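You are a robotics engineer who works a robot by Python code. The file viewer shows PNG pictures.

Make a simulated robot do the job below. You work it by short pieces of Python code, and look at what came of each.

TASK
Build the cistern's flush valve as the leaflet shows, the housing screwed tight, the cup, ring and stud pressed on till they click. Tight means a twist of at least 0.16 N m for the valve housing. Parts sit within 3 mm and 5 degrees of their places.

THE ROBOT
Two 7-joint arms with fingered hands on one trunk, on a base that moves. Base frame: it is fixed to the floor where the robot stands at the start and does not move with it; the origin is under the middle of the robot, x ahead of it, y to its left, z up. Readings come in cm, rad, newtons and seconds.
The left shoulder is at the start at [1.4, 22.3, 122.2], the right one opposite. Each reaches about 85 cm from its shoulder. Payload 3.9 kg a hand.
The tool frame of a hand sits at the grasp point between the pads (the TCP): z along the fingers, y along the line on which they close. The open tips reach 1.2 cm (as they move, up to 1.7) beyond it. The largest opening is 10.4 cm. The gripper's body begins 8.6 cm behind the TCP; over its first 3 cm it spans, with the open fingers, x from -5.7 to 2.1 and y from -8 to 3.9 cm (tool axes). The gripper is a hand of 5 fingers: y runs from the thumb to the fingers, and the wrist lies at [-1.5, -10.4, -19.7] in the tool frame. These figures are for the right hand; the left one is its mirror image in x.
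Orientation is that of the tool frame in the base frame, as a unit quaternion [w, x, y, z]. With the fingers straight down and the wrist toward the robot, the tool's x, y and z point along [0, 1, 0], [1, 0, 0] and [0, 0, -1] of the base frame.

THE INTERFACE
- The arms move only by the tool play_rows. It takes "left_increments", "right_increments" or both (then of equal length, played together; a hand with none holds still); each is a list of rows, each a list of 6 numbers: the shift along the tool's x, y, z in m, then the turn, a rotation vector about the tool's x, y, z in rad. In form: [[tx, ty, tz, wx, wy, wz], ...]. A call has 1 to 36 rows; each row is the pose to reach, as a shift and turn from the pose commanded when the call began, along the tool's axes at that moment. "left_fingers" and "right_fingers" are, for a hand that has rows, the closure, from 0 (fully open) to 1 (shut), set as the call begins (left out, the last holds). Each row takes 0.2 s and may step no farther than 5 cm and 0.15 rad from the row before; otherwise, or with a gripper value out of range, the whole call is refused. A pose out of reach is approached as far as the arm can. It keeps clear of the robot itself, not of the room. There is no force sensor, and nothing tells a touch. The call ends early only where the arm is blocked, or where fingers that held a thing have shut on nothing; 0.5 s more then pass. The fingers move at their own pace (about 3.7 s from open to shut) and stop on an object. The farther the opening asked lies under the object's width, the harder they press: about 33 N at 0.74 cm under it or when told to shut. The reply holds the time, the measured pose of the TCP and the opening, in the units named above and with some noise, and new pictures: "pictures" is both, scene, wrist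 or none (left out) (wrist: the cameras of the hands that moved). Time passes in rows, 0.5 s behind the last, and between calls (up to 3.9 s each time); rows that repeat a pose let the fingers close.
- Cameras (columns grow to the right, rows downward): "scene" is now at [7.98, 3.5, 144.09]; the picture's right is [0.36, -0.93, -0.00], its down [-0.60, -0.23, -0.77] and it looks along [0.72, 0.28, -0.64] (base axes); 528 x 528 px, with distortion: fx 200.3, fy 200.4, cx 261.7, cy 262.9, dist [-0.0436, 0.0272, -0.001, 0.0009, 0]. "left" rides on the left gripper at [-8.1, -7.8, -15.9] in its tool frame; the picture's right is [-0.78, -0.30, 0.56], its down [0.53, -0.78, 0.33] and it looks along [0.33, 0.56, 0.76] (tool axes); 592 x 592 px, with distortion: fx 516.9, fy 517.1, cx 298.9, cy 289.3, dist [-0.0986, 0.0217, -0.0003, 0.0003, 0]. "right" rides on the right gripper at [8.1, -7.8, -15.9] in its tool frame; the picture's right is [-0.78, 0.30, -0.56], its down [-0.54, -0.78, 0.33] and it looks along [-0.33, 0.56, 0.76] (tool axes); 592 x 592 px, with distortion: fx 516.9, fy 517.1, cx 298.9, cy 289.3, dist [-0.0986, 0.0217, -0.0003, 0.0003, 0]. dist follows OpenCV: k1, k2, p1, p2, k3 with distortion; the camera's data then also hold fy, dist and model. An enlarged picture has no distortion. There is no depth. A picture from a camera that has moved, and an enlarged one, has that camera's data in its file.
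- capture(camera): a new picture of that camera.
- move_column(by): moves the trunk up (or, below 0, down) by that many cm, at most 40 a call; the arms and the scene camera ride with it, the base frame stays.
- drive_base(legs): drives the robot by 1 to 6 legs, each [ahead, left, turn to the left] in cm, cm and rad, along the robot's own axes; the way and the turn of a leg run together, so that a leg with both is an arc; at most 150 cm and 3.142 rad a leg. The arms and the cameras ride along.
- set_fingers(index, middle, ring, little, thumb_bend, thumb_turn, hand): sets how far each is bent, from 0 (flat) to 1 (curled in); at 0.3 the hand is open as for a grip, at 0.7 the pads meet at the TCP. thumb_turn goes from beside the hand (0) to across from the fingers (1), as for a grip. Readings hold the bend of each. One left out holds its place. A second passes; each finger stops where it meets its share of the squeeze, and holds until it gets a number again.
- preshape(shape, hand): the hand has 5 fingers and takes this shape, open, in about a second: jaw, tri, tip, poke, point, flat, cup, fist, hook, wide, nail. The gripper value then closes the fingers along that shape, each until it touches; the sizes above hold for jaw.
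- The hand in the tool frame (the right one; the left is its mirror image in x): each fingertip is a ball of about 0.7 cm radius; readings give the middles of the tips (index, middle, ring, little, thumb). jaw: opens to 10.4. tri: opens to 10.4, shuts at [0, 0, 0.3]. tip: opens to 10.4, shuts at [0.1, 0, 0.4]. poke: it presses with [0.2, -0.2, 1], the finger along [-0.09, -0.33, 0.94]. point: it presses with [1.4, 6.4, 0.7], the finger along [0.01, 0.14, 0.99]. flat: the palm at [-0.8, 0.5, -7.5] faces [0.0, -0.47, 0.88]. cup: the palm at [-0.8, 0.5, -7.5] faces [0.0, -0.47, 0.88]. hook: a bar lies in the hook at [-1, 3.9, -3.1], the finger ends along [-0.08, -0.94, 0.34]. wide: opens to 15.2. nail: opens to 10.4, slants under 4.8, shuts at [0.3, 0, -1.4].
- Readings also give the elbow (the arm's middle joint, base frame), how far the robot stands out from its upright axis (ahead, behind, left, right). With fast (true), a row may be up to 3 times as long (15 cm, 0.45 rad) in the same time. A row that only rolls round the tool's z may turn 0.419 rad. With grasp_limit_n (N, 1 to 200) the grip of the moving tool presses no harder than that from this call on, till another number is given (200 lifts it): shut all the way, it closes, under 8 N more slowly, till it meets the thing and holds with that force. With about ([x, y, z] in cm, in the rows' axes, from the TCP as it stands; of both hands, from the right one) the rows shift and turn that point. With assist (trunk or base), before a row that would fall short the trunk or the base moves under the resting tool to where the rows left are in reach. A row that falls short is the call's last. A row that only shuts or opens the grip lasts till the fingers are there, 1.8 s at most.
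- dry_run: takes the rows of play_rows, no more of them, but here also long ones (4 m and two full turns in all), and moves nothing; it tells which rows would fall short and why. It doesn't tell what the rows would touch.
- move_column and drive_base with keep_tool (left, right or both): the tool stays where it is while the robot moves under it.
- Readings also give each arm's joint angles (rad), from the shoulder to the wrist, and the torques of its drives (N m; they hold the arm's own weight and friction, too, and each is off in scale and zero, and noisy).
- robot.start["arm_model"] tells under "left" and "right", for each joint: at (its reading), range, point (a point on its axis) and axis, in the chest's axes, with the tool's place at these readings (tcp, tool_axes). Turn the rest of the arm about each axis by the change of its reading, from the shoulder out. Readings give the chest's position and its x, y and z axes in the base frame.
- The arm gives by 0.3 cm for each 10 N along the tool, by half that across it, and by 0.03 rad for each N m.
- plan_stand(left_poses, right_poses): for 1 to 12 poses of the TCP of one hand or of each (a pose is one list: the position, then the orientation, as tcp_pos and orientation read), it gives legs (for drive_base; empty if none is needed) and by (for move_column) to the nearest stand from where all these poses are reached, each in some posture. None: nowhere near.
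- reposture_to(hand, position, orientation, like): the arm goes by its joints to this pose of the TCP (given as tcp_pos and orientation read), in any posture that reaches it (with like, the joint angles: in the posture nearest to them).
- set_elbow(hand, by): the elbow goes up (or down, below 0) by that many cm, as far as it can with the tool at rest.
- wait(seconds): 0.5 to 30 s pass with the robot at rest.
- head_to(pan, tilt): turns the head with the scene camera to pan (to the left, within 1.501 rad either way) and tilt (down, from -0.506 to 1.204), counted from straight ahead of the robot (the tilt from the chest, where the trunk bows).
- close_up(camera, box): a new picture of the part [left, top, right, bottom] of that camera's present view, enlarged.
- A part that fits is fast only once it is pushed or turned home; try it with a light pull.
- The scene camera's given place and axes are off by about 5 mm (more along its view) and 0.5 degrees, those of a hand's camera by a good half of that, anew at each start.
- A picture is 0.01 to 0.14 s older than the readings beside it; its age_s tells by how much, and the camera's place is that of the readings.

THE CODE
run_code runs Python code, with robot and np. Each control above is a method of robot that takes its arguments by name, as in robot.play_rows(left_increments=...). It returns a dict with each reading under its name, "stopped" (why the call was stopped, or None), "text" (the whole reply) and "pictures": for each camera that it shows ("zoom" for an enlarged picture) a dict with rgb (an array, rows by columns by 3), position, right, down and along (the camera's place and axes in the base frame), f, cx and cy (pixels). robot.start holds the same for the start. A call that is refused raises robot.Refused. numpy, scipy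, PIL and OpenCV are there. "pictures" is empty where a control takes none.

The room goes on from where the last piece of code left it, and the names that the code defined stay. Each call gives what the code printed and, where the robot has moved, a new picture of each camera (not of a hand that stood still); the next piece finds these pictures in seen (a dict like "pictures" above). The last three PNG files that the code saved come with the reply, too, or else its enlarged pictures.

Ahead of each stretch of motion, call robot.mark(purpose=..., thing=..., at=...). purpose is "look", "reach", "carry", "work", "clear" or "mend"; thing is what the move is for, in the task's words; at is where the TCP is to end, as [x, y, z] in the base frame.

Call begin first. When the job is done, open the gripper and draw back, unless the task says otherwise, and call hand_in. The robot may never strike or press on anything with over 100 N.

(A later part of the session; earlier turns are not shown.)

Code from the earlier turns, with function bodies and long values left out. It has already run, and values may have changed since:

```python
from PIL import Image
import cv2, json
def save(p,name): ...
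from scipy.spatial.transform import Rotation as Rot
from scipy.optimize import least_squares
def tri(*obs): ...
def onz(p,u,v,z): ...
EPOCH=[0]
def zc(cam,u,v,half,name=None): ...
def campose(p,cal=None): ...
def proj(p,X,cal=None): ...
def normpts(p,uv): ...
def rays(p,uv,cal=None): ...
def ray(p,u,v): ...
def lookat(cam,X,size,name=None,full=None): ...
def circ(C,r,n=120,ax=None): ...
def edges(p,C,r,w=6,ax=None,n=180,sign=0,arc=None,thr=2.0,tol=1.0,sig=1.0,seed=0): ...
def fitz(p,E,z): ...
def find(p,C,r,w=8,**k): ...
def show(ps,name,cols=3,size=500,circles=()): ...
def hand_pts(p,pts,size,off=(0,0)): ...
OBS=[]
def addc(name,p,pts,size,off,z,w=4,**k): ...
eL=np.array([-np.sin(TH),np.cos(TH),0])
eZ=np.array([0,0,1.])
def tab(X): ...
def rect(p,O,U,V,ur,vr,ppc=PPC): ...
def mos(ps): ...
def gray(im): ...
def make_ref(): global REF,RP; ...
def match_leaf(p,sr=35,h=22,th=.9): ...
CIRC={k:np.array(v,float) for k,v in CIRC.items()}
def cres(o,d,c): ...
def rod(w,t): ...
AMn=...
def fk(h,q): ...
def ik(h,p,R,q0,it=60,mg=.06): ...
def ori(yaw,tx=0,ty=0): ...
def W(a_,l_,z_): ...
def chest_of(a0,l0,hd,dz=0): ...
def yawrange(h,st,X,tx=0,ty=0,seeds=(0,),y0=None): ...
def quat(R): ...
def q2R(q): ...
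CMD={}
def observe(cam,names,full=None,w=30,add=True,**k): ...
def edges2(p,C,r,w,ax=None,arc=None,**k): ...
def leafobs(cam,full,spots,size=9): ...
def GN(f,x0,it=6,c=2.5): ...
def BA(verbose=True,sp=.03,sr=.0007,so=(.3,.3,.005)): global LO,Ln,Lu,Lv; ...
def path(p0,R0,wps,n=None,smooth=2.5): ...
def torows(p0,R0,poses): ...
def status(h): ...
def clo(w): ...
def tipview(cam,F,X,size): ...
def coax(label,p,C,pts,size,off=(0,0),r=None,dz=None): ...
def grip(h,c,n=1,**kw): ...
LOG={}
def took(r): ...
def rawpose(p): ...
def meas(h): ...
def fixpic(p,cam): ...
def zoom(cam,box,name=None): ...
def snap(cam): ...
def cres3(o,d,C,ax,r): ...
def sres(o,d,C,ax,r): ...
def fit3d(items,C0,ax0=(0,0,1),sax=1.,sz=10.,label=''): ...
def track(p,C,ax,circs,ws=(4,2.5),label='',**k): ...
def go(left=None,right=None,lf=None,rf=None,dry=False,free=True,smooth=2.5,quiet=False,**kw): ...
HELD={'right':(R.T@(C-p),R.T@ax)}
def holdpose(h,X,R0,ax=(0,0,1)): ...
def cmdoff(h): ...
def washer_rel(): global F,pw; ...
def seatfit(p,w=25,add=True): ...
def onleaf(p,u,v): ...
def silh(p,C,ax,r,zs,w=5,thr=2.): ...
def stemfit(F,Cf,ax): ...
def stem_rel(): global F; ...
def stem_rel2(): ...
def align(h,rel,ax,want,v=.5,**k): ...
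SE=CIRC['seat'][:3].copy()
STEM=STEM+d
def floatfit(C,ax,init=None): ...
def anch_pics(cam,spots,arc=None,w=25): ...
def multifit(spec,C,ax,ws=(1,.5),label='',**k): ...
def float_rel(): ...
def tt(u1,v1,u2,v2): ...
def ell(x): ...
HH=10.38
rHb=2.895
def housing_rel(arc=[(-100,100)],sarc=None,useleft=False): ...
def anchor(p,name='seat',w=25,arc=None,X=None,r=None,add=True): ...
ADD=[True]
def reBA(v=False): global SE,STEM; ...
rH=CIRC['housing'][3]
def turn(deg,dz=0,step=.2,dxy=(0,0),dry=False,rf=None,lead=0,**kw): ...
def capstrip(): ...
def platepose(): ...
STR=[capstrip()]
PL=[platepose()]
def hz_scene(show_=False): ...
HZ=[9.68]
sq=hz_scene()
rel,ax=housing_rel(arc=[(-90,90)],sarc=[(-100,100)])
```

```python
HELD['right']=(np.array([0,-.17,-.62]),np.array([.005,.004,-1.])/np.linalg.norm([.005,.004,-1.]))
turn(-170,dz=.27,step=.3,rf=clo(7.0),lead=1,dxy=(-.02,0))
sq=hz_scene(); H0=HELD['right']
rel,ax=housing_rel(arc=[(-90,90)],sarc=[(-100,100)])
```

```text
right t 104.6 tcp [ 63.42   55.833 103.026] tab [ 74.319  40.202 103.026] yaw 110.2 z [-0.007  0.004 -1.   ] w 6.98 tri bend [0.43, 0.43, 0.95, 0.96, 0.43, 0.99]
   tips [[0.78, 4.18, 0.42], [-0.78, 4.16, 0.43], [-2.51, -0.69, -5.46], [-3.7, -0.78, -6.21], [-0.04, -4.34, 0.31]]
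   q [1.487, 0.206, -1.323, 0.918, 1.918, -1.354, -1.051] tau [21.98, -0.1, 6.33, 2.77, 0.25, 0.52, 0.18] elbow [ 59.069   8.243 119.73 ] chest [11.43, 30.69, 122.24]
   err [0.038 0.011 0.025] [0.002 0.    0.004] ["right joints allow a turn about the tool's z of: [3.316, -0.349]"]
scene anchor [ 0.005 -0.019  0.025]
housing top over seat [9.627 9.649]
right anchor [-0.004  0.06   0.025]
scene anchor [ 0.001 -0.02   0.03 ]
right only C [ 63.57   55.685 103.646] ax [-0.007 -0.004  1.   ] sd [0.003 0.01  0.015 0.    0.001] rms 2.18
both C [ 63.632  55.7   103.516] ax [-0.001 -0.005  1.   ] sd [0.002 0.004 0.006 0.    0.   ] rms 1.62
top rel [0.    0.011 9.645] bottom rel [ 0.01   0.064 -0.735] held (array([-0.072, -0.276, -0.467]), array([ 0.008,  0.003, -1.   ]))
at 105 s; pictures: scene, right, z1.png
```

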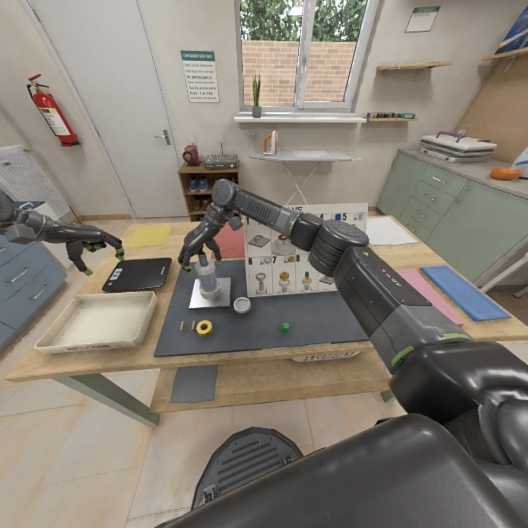

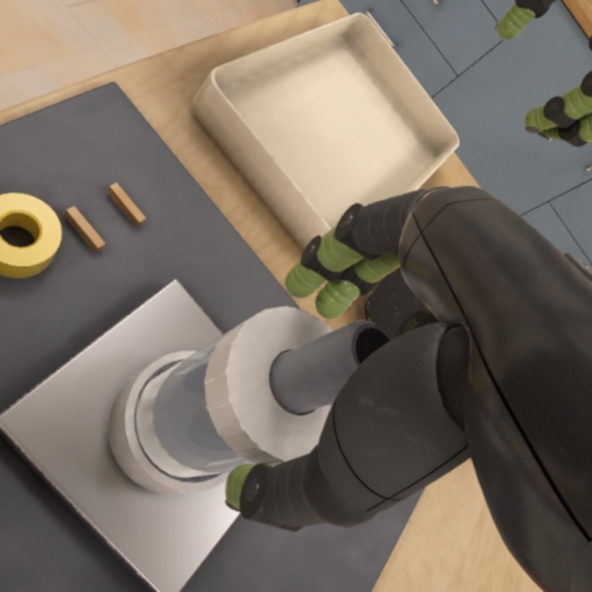

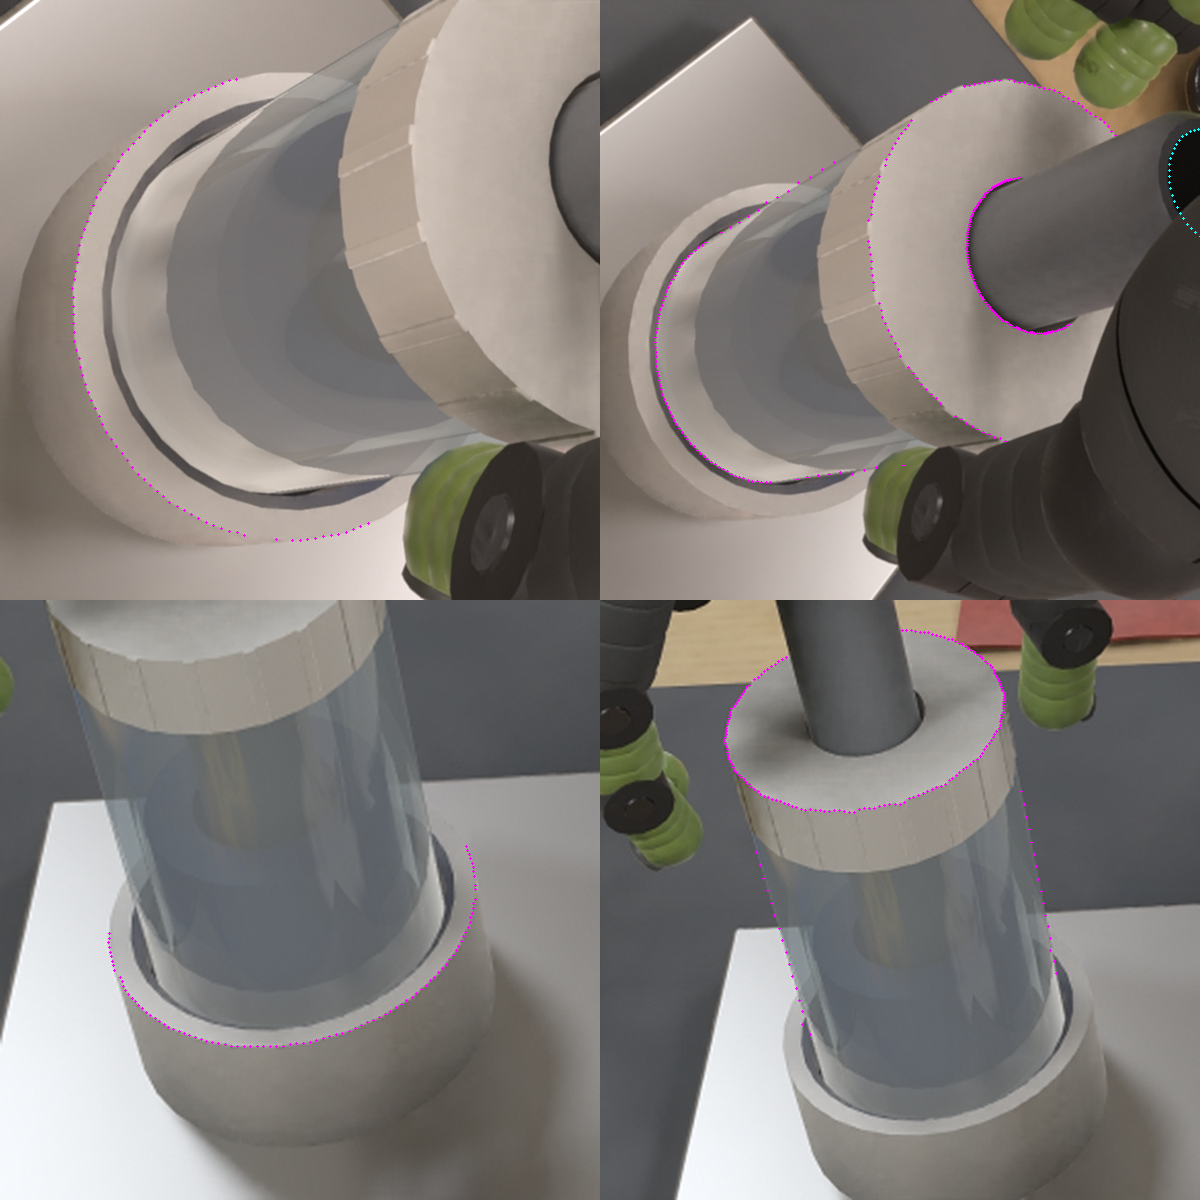

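```python
HELD['right']=H0; p,R=CMD['right']
go(right=[(p+R@[-.06,-.09,.1],None,.05)],rf=1,free=False,quiet=True,grasp_limit_n=9); status('right')
STR=[capstrip()]
turn(170,dz=-.17,step=.16)
sq=hz_scene(); STR.append(capstrip()); PL.append(platepose())
Image.fromarray(np.vstack(STR)).save('z2.png'); show([PL[0],PL[-1],sq],'z3.png',3,500)
```

```text
err [0.057 0.08  0.149] [ 0.002 -0.001  0.003]
right t 107.5 tcp [ 63.538  55.859 103.049] tab [ 74.439  40.201 103.049] yaw 110.1 z [-0.006  0.004 -1.   ] w 4.92 tri bend [0.53, 0.53, 1.0, 1.0, 0.49, 1.0]
   tips [[0.9, 2.99, 0.41], [-0.83, 2.91, 0.47], [-2.51, -0.49, -6.58], [-3.69, -0.68, -6.92], [-0.07, -3.67, 0.28]]
   q [1.487, 0.204, -1.321, 0.911, 1.916, -1.356, -1.054] tau [20.84, 1.94, 6.18, 2.53, -0.29, 0.18, 0.03] elbow [ 58.917   8.206 119.57 ] chest [11.37, 30.77, 122.24]
right t 112.0 tcp [ 63.943  55.397 102.888] tab [ 74.731  39.66  102.888] yaw -60.3 z [ 0.012 -0.    -1.   ] w 4.82 tri bend [0.53, 0.53, 1.0, 1.0, 0.49, 0.99]
   tips [[0.9, 2.99, 0.41], [-0.97, 2.92, 0.41], [-2.48, -0.51, -6.65], [-3.7, -0.59, -7.15], [0.08, -3.75, 0.24]]
   q [1.613, -0.157, -1.613, 0.876, 1.101, -1.963, 2.199] tau [17.31, -1.14, 5.3, 2.32, -0.3, 0.27, 0.07] elbow [ 56.222  19.734 123.05 ] chest [11.38, 30.71, 122.21]
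   err [ 0.245 -0.113  0.158] [ 0.001 -0.005 -0.005] ["right joints allow a turn about the tool's z of: [0.349, -3.316]"]
scene anchor [ 0.034  0.004 -0.011]
housing top over seat [9.483 9.498]
at 112 s; pictures: scene, right, z2.png, z3.png
```

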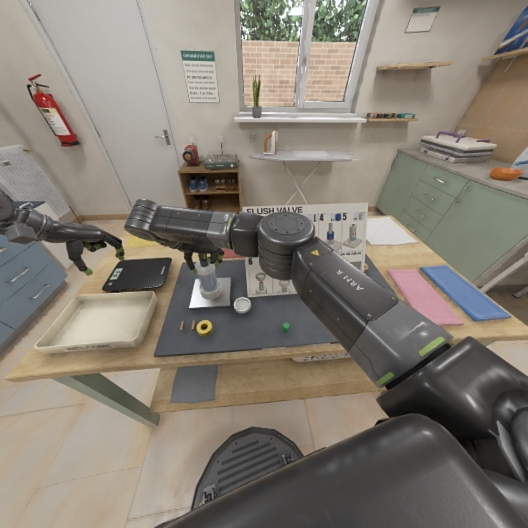

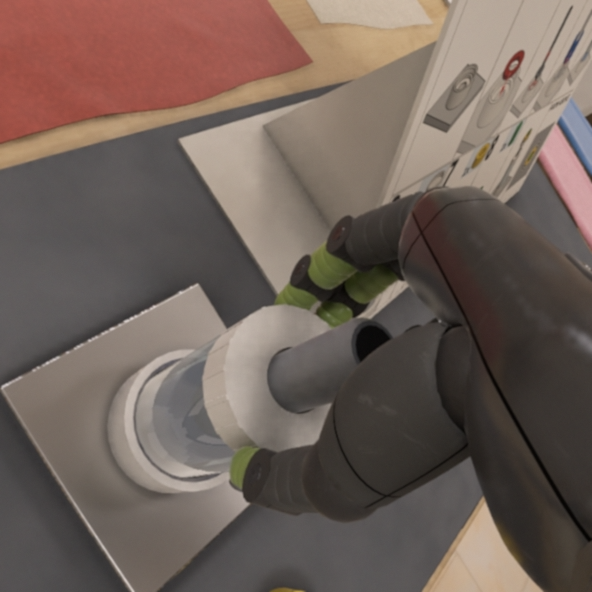

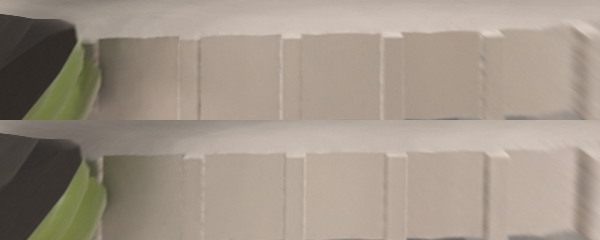

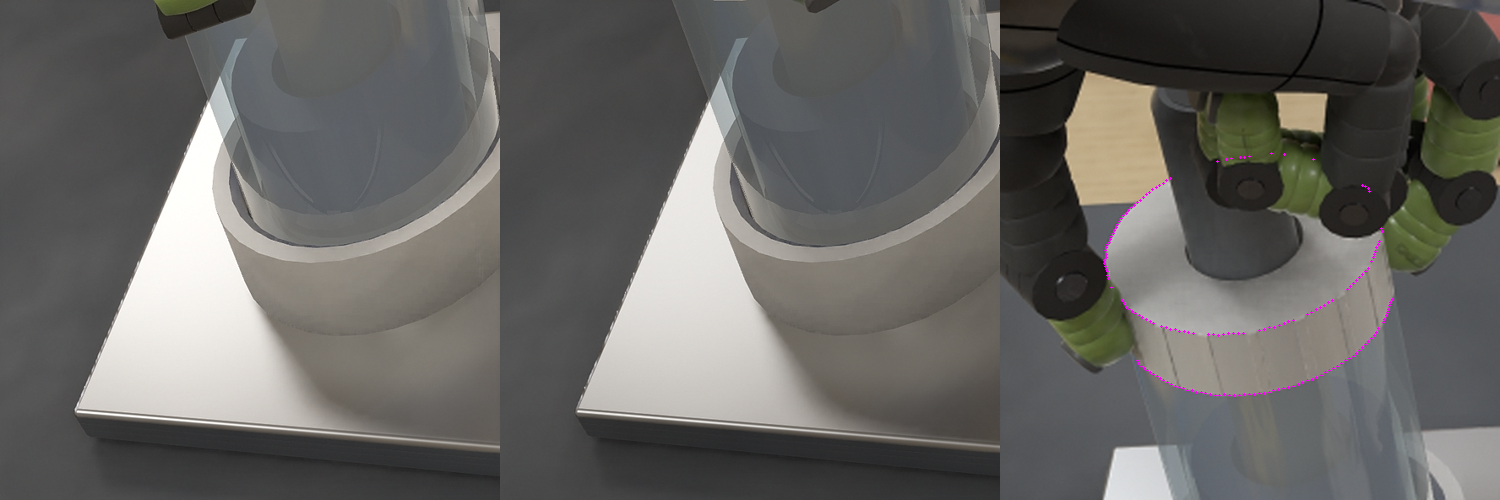

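```python
turn(-170,dz=.04,step=.3,rf=clo(6.8),lead=1,dxy=(-.06,.02))
grip('right',1,grasp_limit_n=8)
STR=[capstrip()]
turn(60,dz=-.05,step=.14)
sq=hz_scene(); STR.append(capstrip()); PL.append(platepose())
if HZ[-2]-HZ[-1]>.035:
    turn(55,dz=-.045,step=.14)
    sq=hz_scene(); STR.append(capstrip()); PL.append(platepose())
Image.fromarray(np.vstack(STR)).save('z2.png'); show([PL[0],PL[-1],sq],'z3.png',3,500)
```

```text
right t 115.8 tcp [ 63.478  55.902 102.714] tab [ 74.39   40.256 102.714] yaw 109.8 z [-0.013  0.006 -1.   ] w 6.91 tri bend [0.43, 0.44, 0.95, 0.96, 0.44, 0.99]
   tips [[0.96, 4.04, 0.44], [-0.88, 4.11, 0.41], [-2.42, -0.65, -5.48], [-3.74, -0.88, -6.24], [0.0, -4.19, 0.36]]
   q [1.475, 0.206, -1.318, 0.916, 1.915, -1.347, -1.051] tau [21.63, 0.25, 6.12, 3.28, 0.27, 0.47, 0.09] elbow [ 59.215   8.251 119.47 ] chest [11.35, 30.66, 122.51]
   err [ 0.057  0.103 -0.056] [ 0.004  0.006 -0.003] ["right joints allow a turn about the tool's z of: [3.316, -0.349]"]
right t 117.7 tcp [ 63.406  55.866 102.809] tab [ 74.313  40.237 102.809] yaw 109.6 z [-0.013  0.004 -1.   ] w 4.93 tri bend [0.54, 0.53, 0.98, 0.99, 0.47, 1.0]
   tips [[0.95, 2.88, 0.38], [-0.79, 2.86, 0.34], [-2.39, -0.66, -6.04], [-3.51, -0.78, -6.53], [-0.02, -3.79, 0.29]]
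   q [1.477, 0.206, -1.319, 0.918, 1.913, -1.346, -1.047] tau [21.81, 0.4, 6.32, 2.54, 0.06, 0.15, 0.02] elbow [ 59.215   8.251 119.47 ] chest [11.33, 30.71, 122.51]
right t 119.8 tcp [ 63.688  55.88  102.781] tab [ 74.59   40.187 102.781] yaw 50.1 z [ 0.002  0.015 -1.   ] w 4.84 tri bend [0.53, 0.53, 1.0, 1.0, 0.49, 1.0]
   tips [[0.91, 2.9, 0.5], [-0.83, 2.86, 0.35], [-2.5, -0.45, -6.49], [-3.69, -0.52, -7.03], [-0.02, -3.79, 0.29]]
   q [1.623, 0.398, -1.62, 1.494, 1.292, -0.948, 0.541] tau [19.4, 0.5, 7.33, 1.58, -0.51, -0.24, 0.01] elbow [ 58.812   2.125 123.   ] chest [11.41, 30.74, 122.17]
   err [0.094 0.069 0.061] [ 0.008 -0.004  0.002] ["right joints allow a turn about the tool's z of: [2.269, -1.396]"]
scene anchor [ 0.021 -0.013  0.022]
housing top over seat [9.435 9.452]
right t 122.1 tcp [ 63.948  55.759 102.718] tab [ 74.816  40.011 102.718] yaw -5.1 z [ 0.01   0.007 -1.   ] w 4.81 tri bend [0.53, 0.53, 1.0, 1.0, 0.5, 1.0]
   tips [[0.91, 2.9, 0.5], [-0.83, 2.86, 0.35], [-2.5, -0.45, -6.49], [-3.69, -0.52, -7.03], [-0.02, -3.79, 0.29]]
   q [1.667, 0.176, -1.698, 1.45, 1.007, -1.48, 1.634] tau [19.18, -0.11, 6.34, 1.64, -0.23, -0.79, -0.06] elbow [ 58.691   9.233 125.59 ] chest [11.36, 30.9, 122.7]
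   err [0.259 0.077 0.043] [ 0.002 -0.005 -0.001] ["right joints allow a turn about the tool's z of: [1.222, -2.443]"]
scene anchor [ 0.017 -0.022  0.018]
housing top over seat [9.384 9.396]
at 122 s; pictures: scene, right, z2.png, z3.png
```

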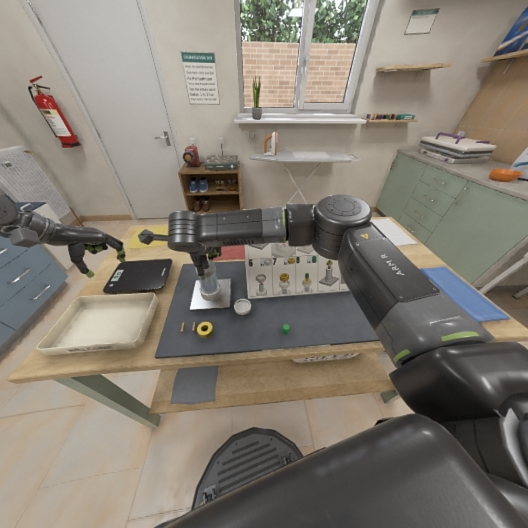

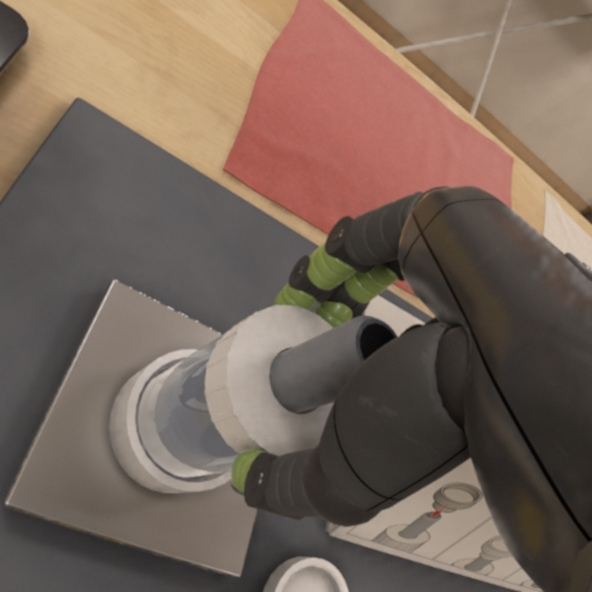

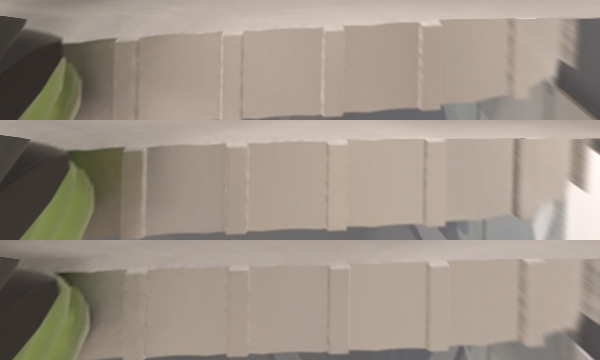

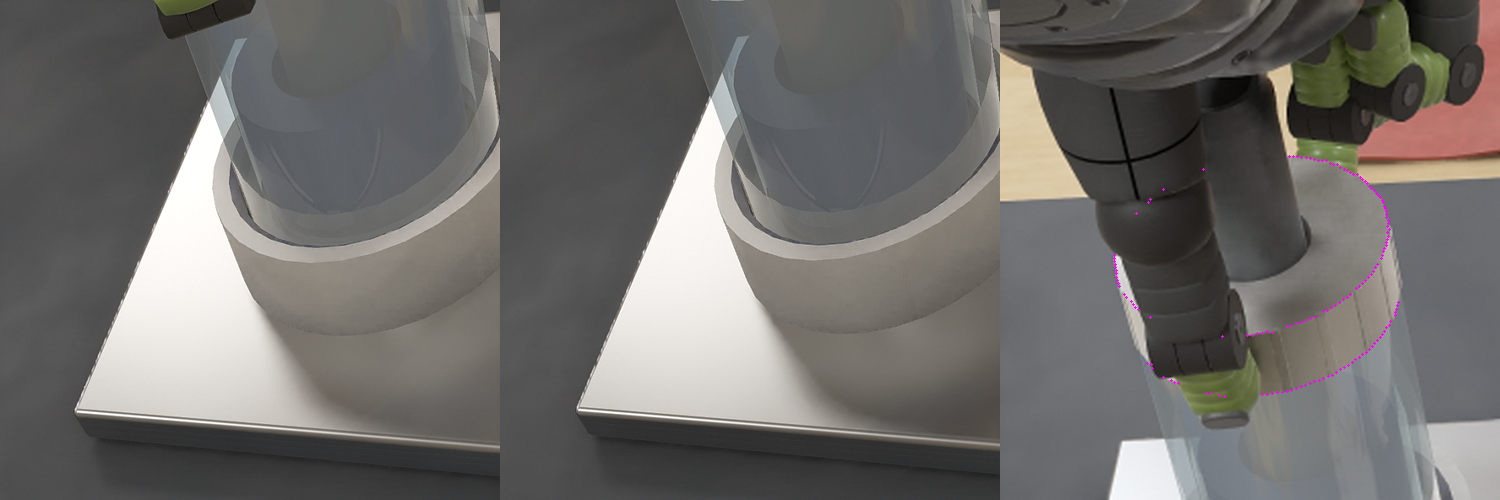

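```python
turn(55,dz=-.045,step=.14)
sq=hz_scene(); STR.append(capstrip()); PL.append(platepose())
Image.fromarray(np.vstack(STR)).save('z2.png'); show([PL[0],PL[-1],sq],'z3.png',3,500)
```

```text
right t 124.0 tcp [ 63.964  55.452 102.685] tab [ 74.763  39.709 102.685] yaw -60.1 z [ 0.008 -0.004 -1.   ] w 4.75 tri bend [0.54, 0.53, 1.0, 1.0, 0.5, 1.0]
   tips [[0.92, 2.84, 0.37], [-0.83, 2.86, 0.35], [-2.5, -0.45, -6.49], [-3.69, -0.52, -7.03], [-0.02, -3.79, 0.29]]
   q [1.595, -0.159, -1.635, 0.867, 1.108, -1.941, 2.201] tau [19.01, -1.76, 5.16, 1.95, -0.26, -0.75, -0.01] elbow [ 56.051  19.793 123.88 ] chest [11.37, 30.89, 123.31]
   err [ 0.325 -0.078  0.055] [-0.003 -0.    -0.002] ["right joints allow a turn about the tool's z of: [0.349, -3.316]"]
scene anchor [ 0.046  0.003 -0.012]
housing top over seat [9.341 9.353]
at 124 s; pictures: scene, right, z2.png, z3.png
```

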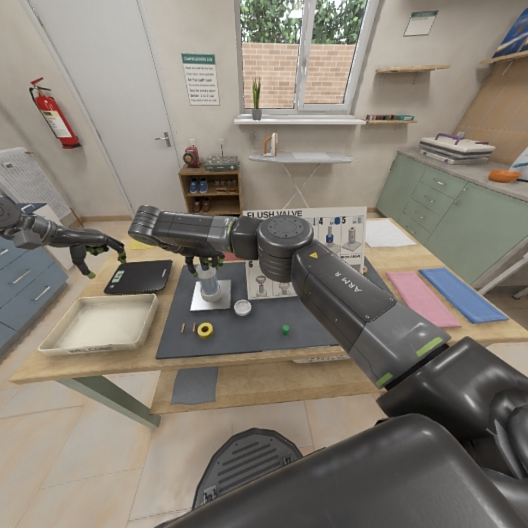

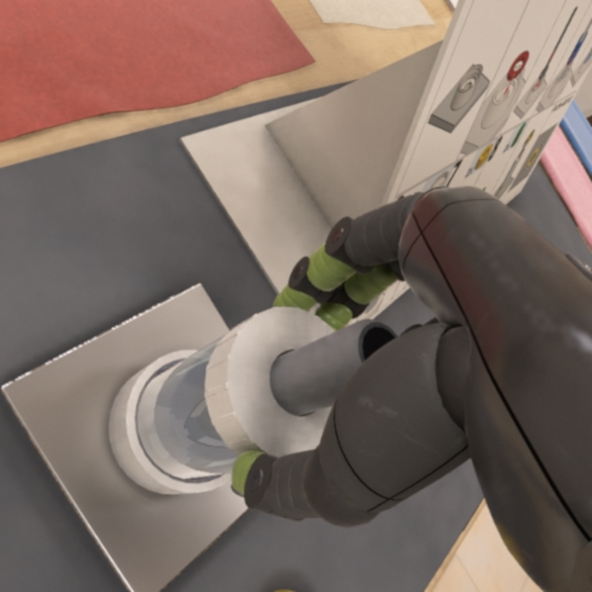

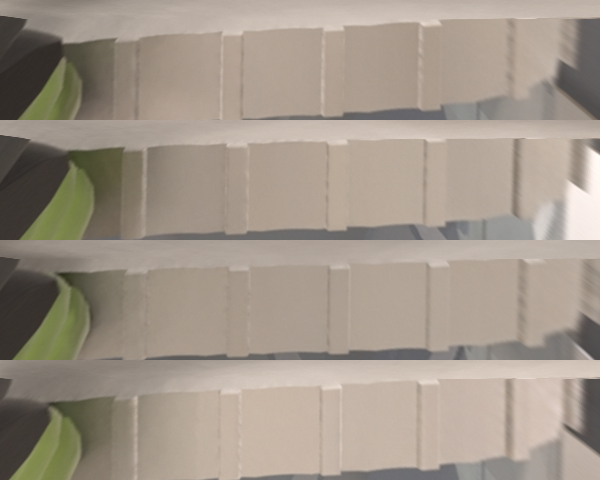

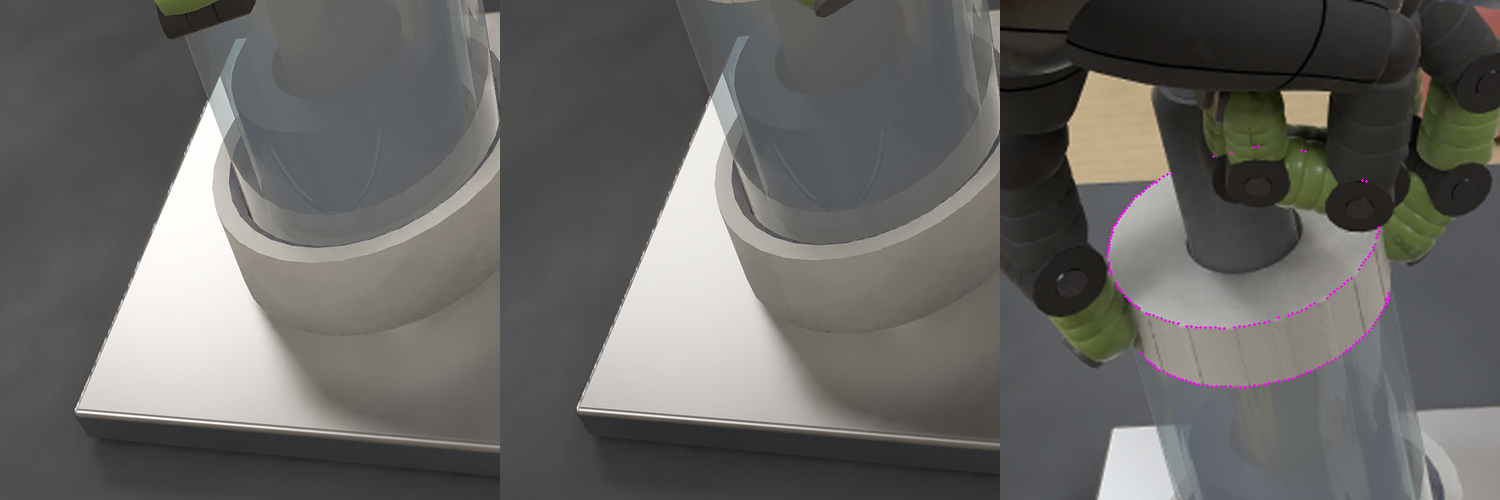

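```python
yv=ori(100)[:,1]
turn(-160,dz=0,step=.3,rf=clo(6.8),lead=1,dxy=tuple(-.15*yv[:2]+[-.04,0]))
print('free',meas('right')[1].T@(SE+[0,0,HZ[-1]]-meas('right')[0]))
HELD['right']=(np.array([0,-.1,-.55]),H0[1])
grip('right',1,grasp_limit_n=8)
STR=[capstrip()]
turn(45,dz=-.035,step=.1)
sq=hz_scene(); STR.append(capstrip()); PL.append(platepose())
Image.fromarray(np.vstack(STR)).save('z2.png'); show([PL[0],PL[-1],sq],'z3.png',3,500)
```

```text
right t 127.9 tcp [ 63.484  55.709 102.51 ] tab [ 74.353  40.066 102.51 ] yaw 100.2 z [-0.01   0.005 -1.   ] w 6.63 tri bend [0.44, 0.44, 0.95, 0.96, 0.44, 0.99]
   tips [[0.82, 4.1, 0.41], [-0.92, 4.09, 0.36], [-2.55, -0.7, -5.51], [-3.59, -0.78, -6.15], [0.05, -4.09, 0.29]]
   q [1.477, 0.278, -1.395, 1.051, 1.894, -1.194, -0.852] tau [20.81, -0.96, 7.01, 2.42, 0.18, 0.58, 0.16] elbow [ 58.756   5.986 120.38 ] chest [11.19, 30.63, 123.31]
   err [ 0.018  0.033 -0.12 ] [0.002 0.004 0.003] ["right joints allow a turn about the tool's z of: [3.142, -0.524]"]
free [-0.123 -0.07  -0.704]
right t 129.4 tcp [ 63.53   55.7   102.489] tab [ 74.395  40.048 102.489] yaw 100.1 z [-0.009  0.005 -1.   ] w 5.08 tri bend [0.51, 0.51, 0.98, 0.99, 0.49, 1.0]
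   tips [[0.87, 3.11, 0.4], [-0.93, 3.19, 0.3], [-2.48, -0.72, -5.98], [-3.64, -0.8, -6.6], [-0.03, -3.52, 0.31]]
   q [1.477, 0.278, -1.396, 1.052, 1.892, -1.192, -0.85] tau [21.31, -1.09, 6.82, 3.54, 0.31, 0.57, 0.12] elbow [ 59.105   6.255 120.5  ] chest [11.2, 30.65, 123.31]
right t 131.9 tcp [ 63.705  55.694 102.557] tab [ 74.565  40.003 102.557] yaw 55.3 z [-0.005  0.007 -1.   ] w 4.96 tri bend [0.51, 0.51, 1.0, 1.0, 0.5, 1.0]
   tips [[0.87, 3.11, 0.4], [-0.93, 3.19, 0.3], [-2.46, -0.4, -6.64], [-3.68, -0.53, -7.14], [-0.17, -3.55, 0.3]]
   q [1.595, 0.401, -1.625, 1.461, 1.363, -0.906, 0.391] tau [20.9, -0.65, 9.19, 1.82, -0.16, 0.89, 0.32] elbow [ 58.727   1.981 124.08 ] chest [11.38, 30.68, 123.36]
   err [ 0.161  0.016 -0.038] [0.    0.002 0.006] ["right joints allow a turn about the tool's z of: [2.269, -1.396]"]
scene anchor [ 0.015 -0.011  0.025]
housing top over seat [9.318 9.333]
at 132 s; pictures: scene, right, z2.png, z3.png
```

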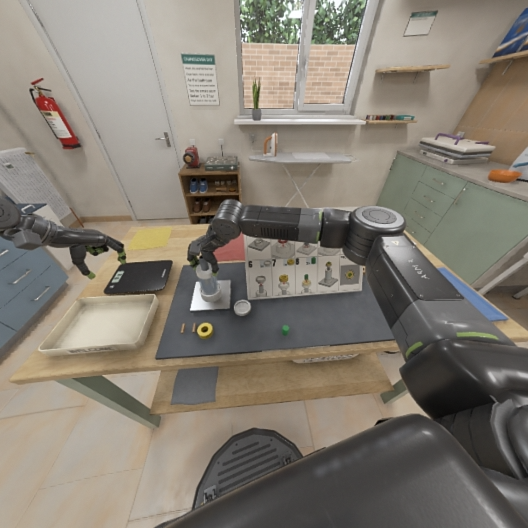

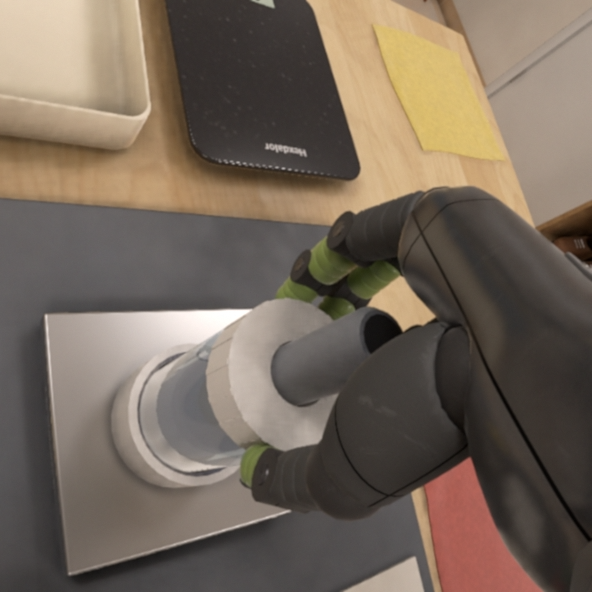

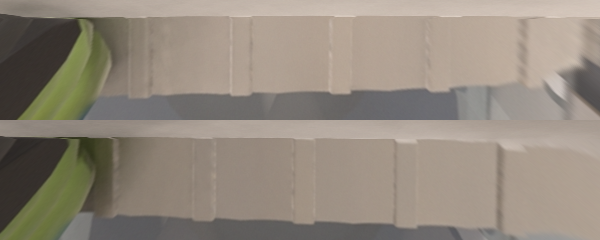

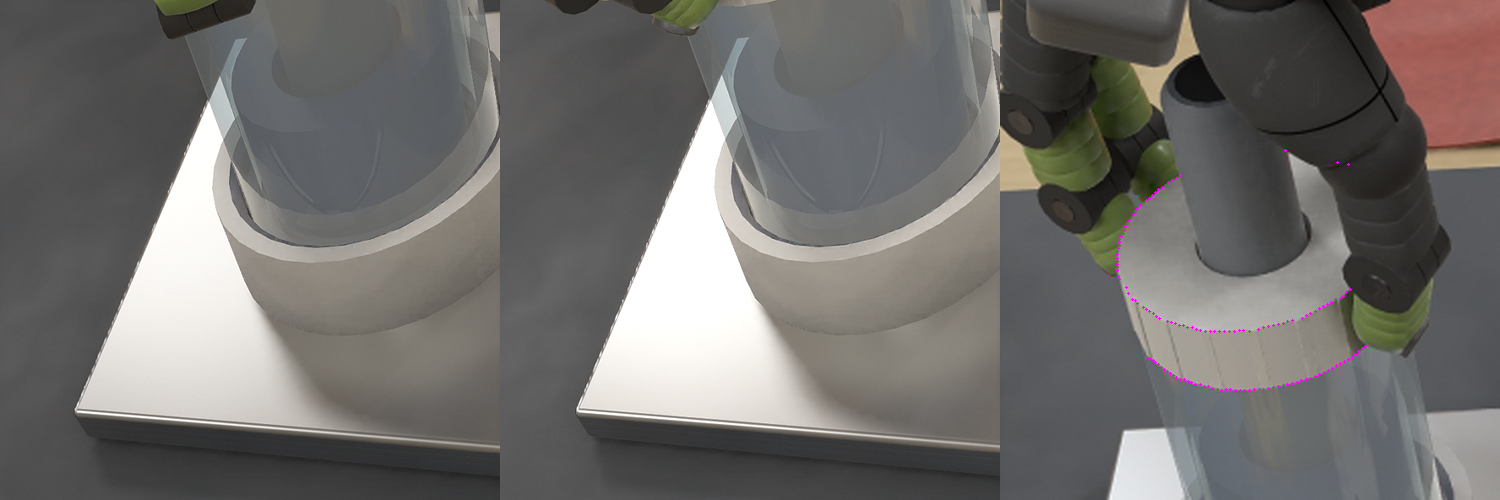

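```python
def gravfeat(h,rd):
    q=np.array(rd[h+'_joint angles']); m=AMn[h]; g=np.array(rd['chest axes'])@np.array([0,0,9.81])
    R=np.eye(3);t=np.zeros(3);P=[];A=[];Rs=[]
    for i in range(7):
        P.append((R@m['pt'][i]+t)/100);A.append(R@m['ax'][i]); Ri=rod(m['ax'][i],q[i]-m['at'][i]); t=t+R@(m['pt'][i]-Ri@m['pt'][i]); R=R@Ri; Rs.append(R)
    Y=np.zeros((7,28))
    for k in range(7):
        for i in range(k+1):
            Y[i,4*k]=A[i]@np.cross(P[k]-P[i],g)
            for j in range(3): Y[i,4*k+1+j]=A[i]@np.cross(Rs[k][:,j],g)
    return np.c_[Y,np.eye(7)]
print([(e,LOG[e]['t'],LOG[e]['right_width']) for e in LOG])
```

```text
[(10, 22.8, 4.17), (11, 24.3, 4.17), (12, 25.6, 5.09), (13, 28.0, 5.04), (14, 28.9, 9.34), (15, 34.3, 4.91), (16, 36.0, 3.6), (17, 37.7, 1.59), (18, 39.9, 1.52), (19, 46.1, 1.51), (20, 47.6, 1.48), (21, 49.3, 1.48), (22, 50.2, 1.48), (23, 52.1, 1.6), (24, 53.7, 4.52), (25, 55.1, 8.0), (26, 56.0, 8.0), (27, 61.7, 7.29), (28, 63.3, 7.29), (29, 65.0, 7.29), (30, 68.2, 7.29), (31, 70.7, 7.29), (32, 73.7, 7.29), (33, 75.4, 7.29), (34, 79.7, 7.12), (35, 81.6, 4.77), (36, 87.9, 4.79), (37, 90.0, 4.79), (38, 92.5, 4.79), (39, 94.1, 4.79), (40, 95.4, 4.82), (41, 97.8, 4.97), (42, 100.8, 5.0), (43, 104.6, 6.98), (44, 107.5, 4.92), (45, 112.0, 4.82), (46, 115.8, 6.91), (47, 117.7, 4.93), (48, 119.8, 4.84), (49, 122.1, 4.81), (50, 124.0, 4.75), (51, 127.9, 6.63), (52, 129.4, 5.08), (53, 131.9, 4.96)]
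at 132 s; pictures: none, as the robot has not moved
```

```python
FREE=[10,11,13,14,15,16,18,19,20,24,25,27,29,34,36,37,38,39,43,46,51]
SIG=np.array([.5,.7,.4,.5,.09,.1,.05])
def gfit():
    global GP
    Y=np.vstack([gravfeat('right',LOG[e])/SIG[:,None] for e in FREE]); y=np.concatenate([np.array(LOG[e]['right_joint torques'])/SIG for e in FREE])
    pr=np.r_[np.tile([3,.15,.15,.15],7),SIG*2]; GP=np.linalg.solve(Y.T@Y+np.diag(1/pr**2),Y.T@y); print('resid',((y-Y@GP).reshape(-1,7)*SIG).std(0))
gfit()
def wrench(e=None,at=(0,-.15,.35),pr=(6,6,15,.12,.12,.6)):
    rd=LOG[e or EPOCH[0]]; res=np.array(rd['right_joint torques'])-gravfeat('right',rd)@GP
    p,R,J,P=fk('right',rd['right_joint angles']); A=J[3:].T; X=p+R@np.array(at); Rc=np.array(rd['chest axes'])
    JT=np.c_[np.cross(A,X-P)/100@Rc,A@Rc]/SIG[:,None]; H=JT.T@JT+np.diag(1/np.array(pr)**2); w=np.linalg.solve(H,JT.T@(res/SIG))
    print(e or EPOCH[0],'F',np.round(w[:3],1),'M',np.round(w[3:],2),'sd',np.round(np.sqrt(np.diag(np.linalg.inv(H))),2)); return w
for e in (12,23,40,41,42,44,45,47,48,49,50,52,53): wrench(e)
```

```text
resid [0.347 0.36  0.269 0.267 0.065 0.067 0.059]
12 F [-1.4 -1.8 -2.5] M [-0.01  0.04  0.13] sd [0.72 0.89 0.91 0.11 0.11 0.09]
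23 F [-0.5  0.5 -3.1] M [-0.02  0.01 -0.  ] sd [0.7  0.78 0.82 0.12 0.11 0.08]
40 F [-0.3 -0.4 -3.4] M [-0.02  0.    0.08] sd [0.65 0.73 0.75 0.11 0.11 0.09]
41 F [-2.3 -1.8 -1.9] M [-0.03 -0.04 -0.04] sd [0.69 0.81 0.82 0.12 0.11 0.08]
42 F [-2.5 -1.4 -4. ] M [-0.03 -0.02 -0.09] sd [0.67 0.72 0.83 0.12 0.11 0.09]
44 F [ 1.8 -2.3 -0.9] M [ 0.02 -0.   -0.02] sd [0.65 0.72 0.74 0.11 0.11 0.09]
45 F [-1.7  1.9 -4.5] M [ 0.01 -0.02 -0.06] sd [0.67 0.72 0.83 0.12 0.11 0.09]
47 F [ 0.8 -1.8  0.5] M [-0.02 -0.01  0.07] sd [0.65 0.73 0.74 0.11 0.11 0.09]
48 F [-1.5 -4.7  0.8] M [-0.04 -0.03 -0.05] sd [0.67 0.87 0.83 0.12 0.11 0.09]
49 F [-3.9 -4.6  0.7] M [-0.02  0.   -0.1 ] sd [0.73 0.73 0.84 0.12 0.11 0.08]
50 F [-4.  -1.1 -0.4] M [-0.03 -0.03 -0.1 ] sd [0.67 0.71 0.83 0.12 0.11 0.09]
52 F [-1.   0.6 -0. ] M [-0.03 -0.05 -0.02] sd [0.63 0.76 0.74 0.11 0.11 0.09]
53 F [-2.4 -0.7  3.2] M [ 0.01  0.04 -0.17] sd [0.66 0.87 0.83 0.12 0.11 0.09]
at 132 s; pictures: none, as the robot has not moved
```

```python
def worldstrip():
    (sa,q),_=anch_pics('scene',[(SE+[0,0,8.5],3.6)],arc=[(-90,90)],w=10); C=SE+[0,0,HZ[-1]]; o,_=campose(q); a0=np.arctan2(o[1]-C[1],o[0]-C[0])
    th=np.radians(208+np.arange(-60,60,.2)); zz=np.linspace(.1,-2.0,100); X=C+np.stack(np.broadcast_arrays(rH*np.cos(th)[None],rH*np.sin(th)[None],zz[:,None]),-1)
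    uv=proj(q,X.reshape(-1,3)).reshape(len(zz),len(th),2).astype(np.float32); return cv2.remap(q['rgb'].astype(np.uint8),uv[...,0],uv[...,1],cv2.INTER_CUBIC)
WS=[worldstrip()]
turn(8,dz=-.08,step=.03,rf=1,grasp_limit_n=18,lead=2); wrench()
sq=hz_scene(); STR.append(capstrip()); PL.append(platepose()); WS.append(worldstrip())
Image.fromarray(np.vstack(STR+WS)).save('z2.png'); show([PL[0],PL[-1],sq],'z3.png',3,500)
```

```text
scene anchor [ 0.015 -0.012  0.026]
right t 133.7 tcp [ 63.424  55.734 102.543] tab [ 74.3    40.104 102.543] yaw 47.8 z [ 0.     0.007 -1.   ] w 4.62 tri bend [0.53, 0.51, 1.0, 1.0, 0.55, 0.99]
   tips [[1.07, 3.01, 0.38], [-0.93, 3.19, 0.3], [-2.57, -0.46, -6.56], [-3.8, -0.56, -7.11], [0.2, -3.24, 0.29]]
   q [1.627, 0.389, -1.669, 1.503, 1.262, -0.93, 0.62] tau [20.19, 1.27, 7.59, 0.88, -0.82, 0.11, 0.43] elbow [ 59.397   2.083 124.52 ] chest [11.34, 30.76, 123.27]
   err [-0.134  0.061  0.028] [-0.    -0.002  0.014] ["right joints allow a turn about the tool's z of: [2.269, -1.571]"]
54 F [ 0.1 -2.1  1. ] M [-0.   -0.03 -0.52] sd [0.68 0.88 0.85 0.12 0.11 0.09]
scene anchor [ 0.016 -0.02   0.019]
housing top over seat [9.322 9.33 ]
scene anchor [ 0.017 -0.018  0.017]
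at 134 s; pictures: scene, right, z2.png, z3.png
```

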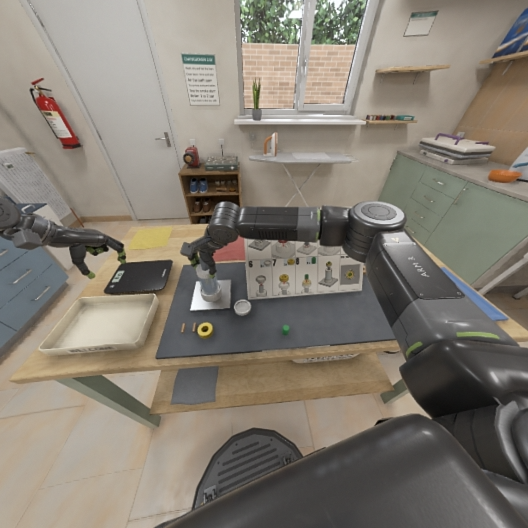

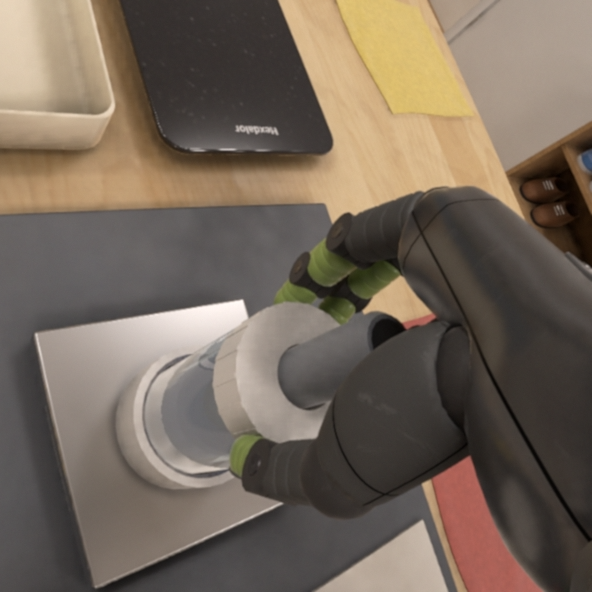

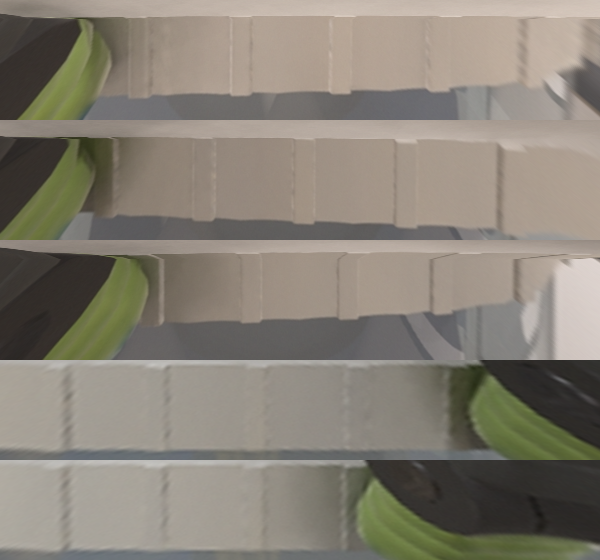

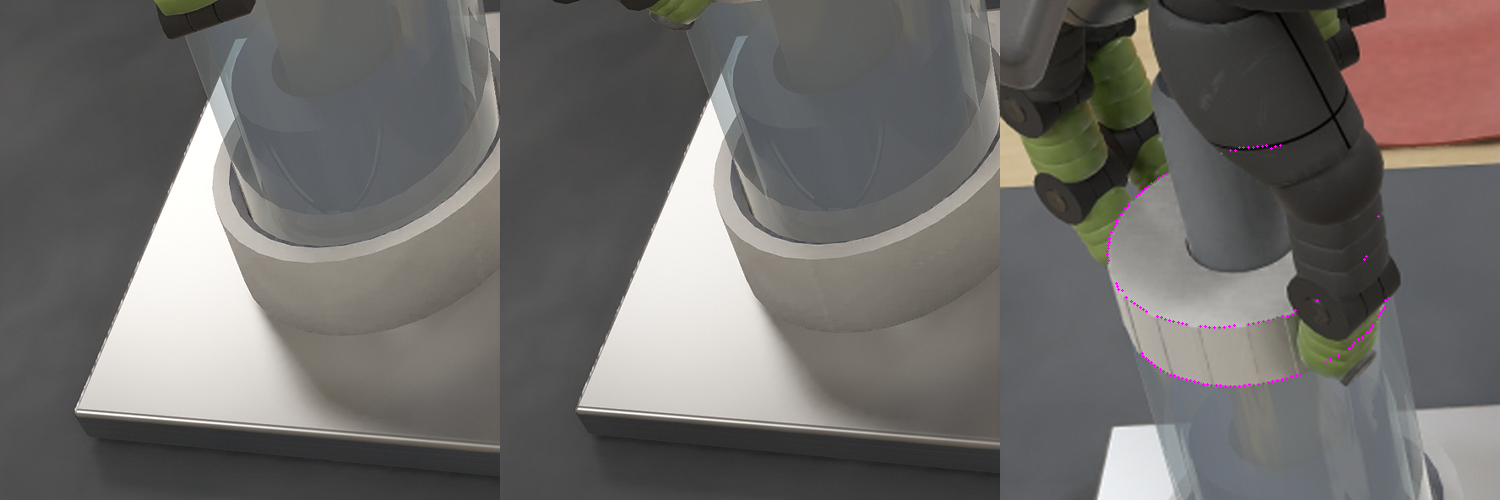

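```python
robot.mark(purpose='clear',thing='valve housing',at=(CMD['right'][0]+[0,0,8]).tolist())
grip('right',clo(7.2)); FREE.append(EPOCH[0]); WS.append(worldstrip()); sq=hz_scene()
e=meas('right')[0]-CMD['right'][0]; print(e); CMD['right']=(CMD['right'][0]+.5*e,CMD['right'][1])
CU=CIRC['cup'][:3].copy(); rC=CIRC['cup'][3]; Rc_=ori(25)
robot.mark(purpose='reach',thing='cup',at=(CU-[0,0,.3]).tolist())
wr=[(CMD['right'][0]+[0,0,8.5],None,2.2),(W(67,30,108),Rc_,3),(CU+[0,0,3.6],Rc_,2.6)]
go(right=wr,dry=True); go(right=wr); FREE.append(EPOCH[0])
ADD[0]=True
F=snap('right'); ps=observe('right',['cup'],F,w=50); Cc,_=fitz(ps[0],OBS[-1][2],CU[2]); WS.append(worldstrip())
FS=snap('scene'); show(ps+[lookat('scene',SE+[0,0,7],10,None,FS)],'z1.png',2,650,circles=[(STEM,.8)]); Image.fromarray(np.vstack(WS)).save('z2.png')
```

```text
right t 135.4 tcp [ 63.503  55.707 102.481] tab [ 74.371  40.06  102.481] yaw 46.9 z [-0.001  0.005 -1.   ] w 7.22 tri bend [0.42, 0.42, 0.96, 0.97, 0.42, 0.99]
   tips [[0.9, 4.27, 0.41], [-0.85, 4.43, 0.37], [-2.42, -0.61, -5.66], [-3.7, -0.8, -6.29], [-0.02, -4.37, 0.27]]
   q [1.63, 0.389, -1.672, 1.504, 1.253, -0.937, 0.641] tau [19.54, -0.46, 8.19, 1.07, -0.71, 0.61, 0.04] elbow [ 58.808   2.557 124.86 ] chest [11.34, 30.67, 123.2]
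scene anchor [ 0.021 -0.015  0.015]
scene anchor [ 0.018 -0.018  0.019]
housing top over seat [9.318 9.339]
[-0.054  0.034 -0.034]
16 rows: every row is in reach
right fingertips at the last pose, as now bent (base frame): [[62.1, 47.0, 95.2], [63.3, 45.7, 95.2], [60.3, 41.4, 101.3], [60.9, 40.3, 101.9], [55.8, 41.0, 95.3]]
right t 139.1 tcp [59.169 43.693 95.651] tab [67.455 29.323 95.651] yaw 24.7 z [ 0.001  0.    -1.   ] w 7.21 tri bend [0.42, 0.42, 0.95, 0.96, 0.42, 0.99]
   tips [[0.9, 4.27, 0.41], [-0.93, 4.37, 0.48], [-2.41, -0.65, -5.53], [-3.65, -0.88, -6.18], [-0.02, -4.37, 0.27]]
   q [1.569, 0.649, -1.82, 2.002, 0.803, -1.134, 1.368] tau [16.53, 0.33, 7.42, 2.62, -1.07, 0.2, 0.12] elbow [ 56.925  -6.08  122.46 ] chest [11.31, 30.64, 123.26]
   err [-0.008  0.037  0.085] [ 0.    -0.001 -0.005]
cup right d [0.001 0.005] r 2.709/2.698 179
scene anchor [ 0.046  0.016 -0.015]
at 139 s; pictures: scene, right, z1.png, z2.png
```

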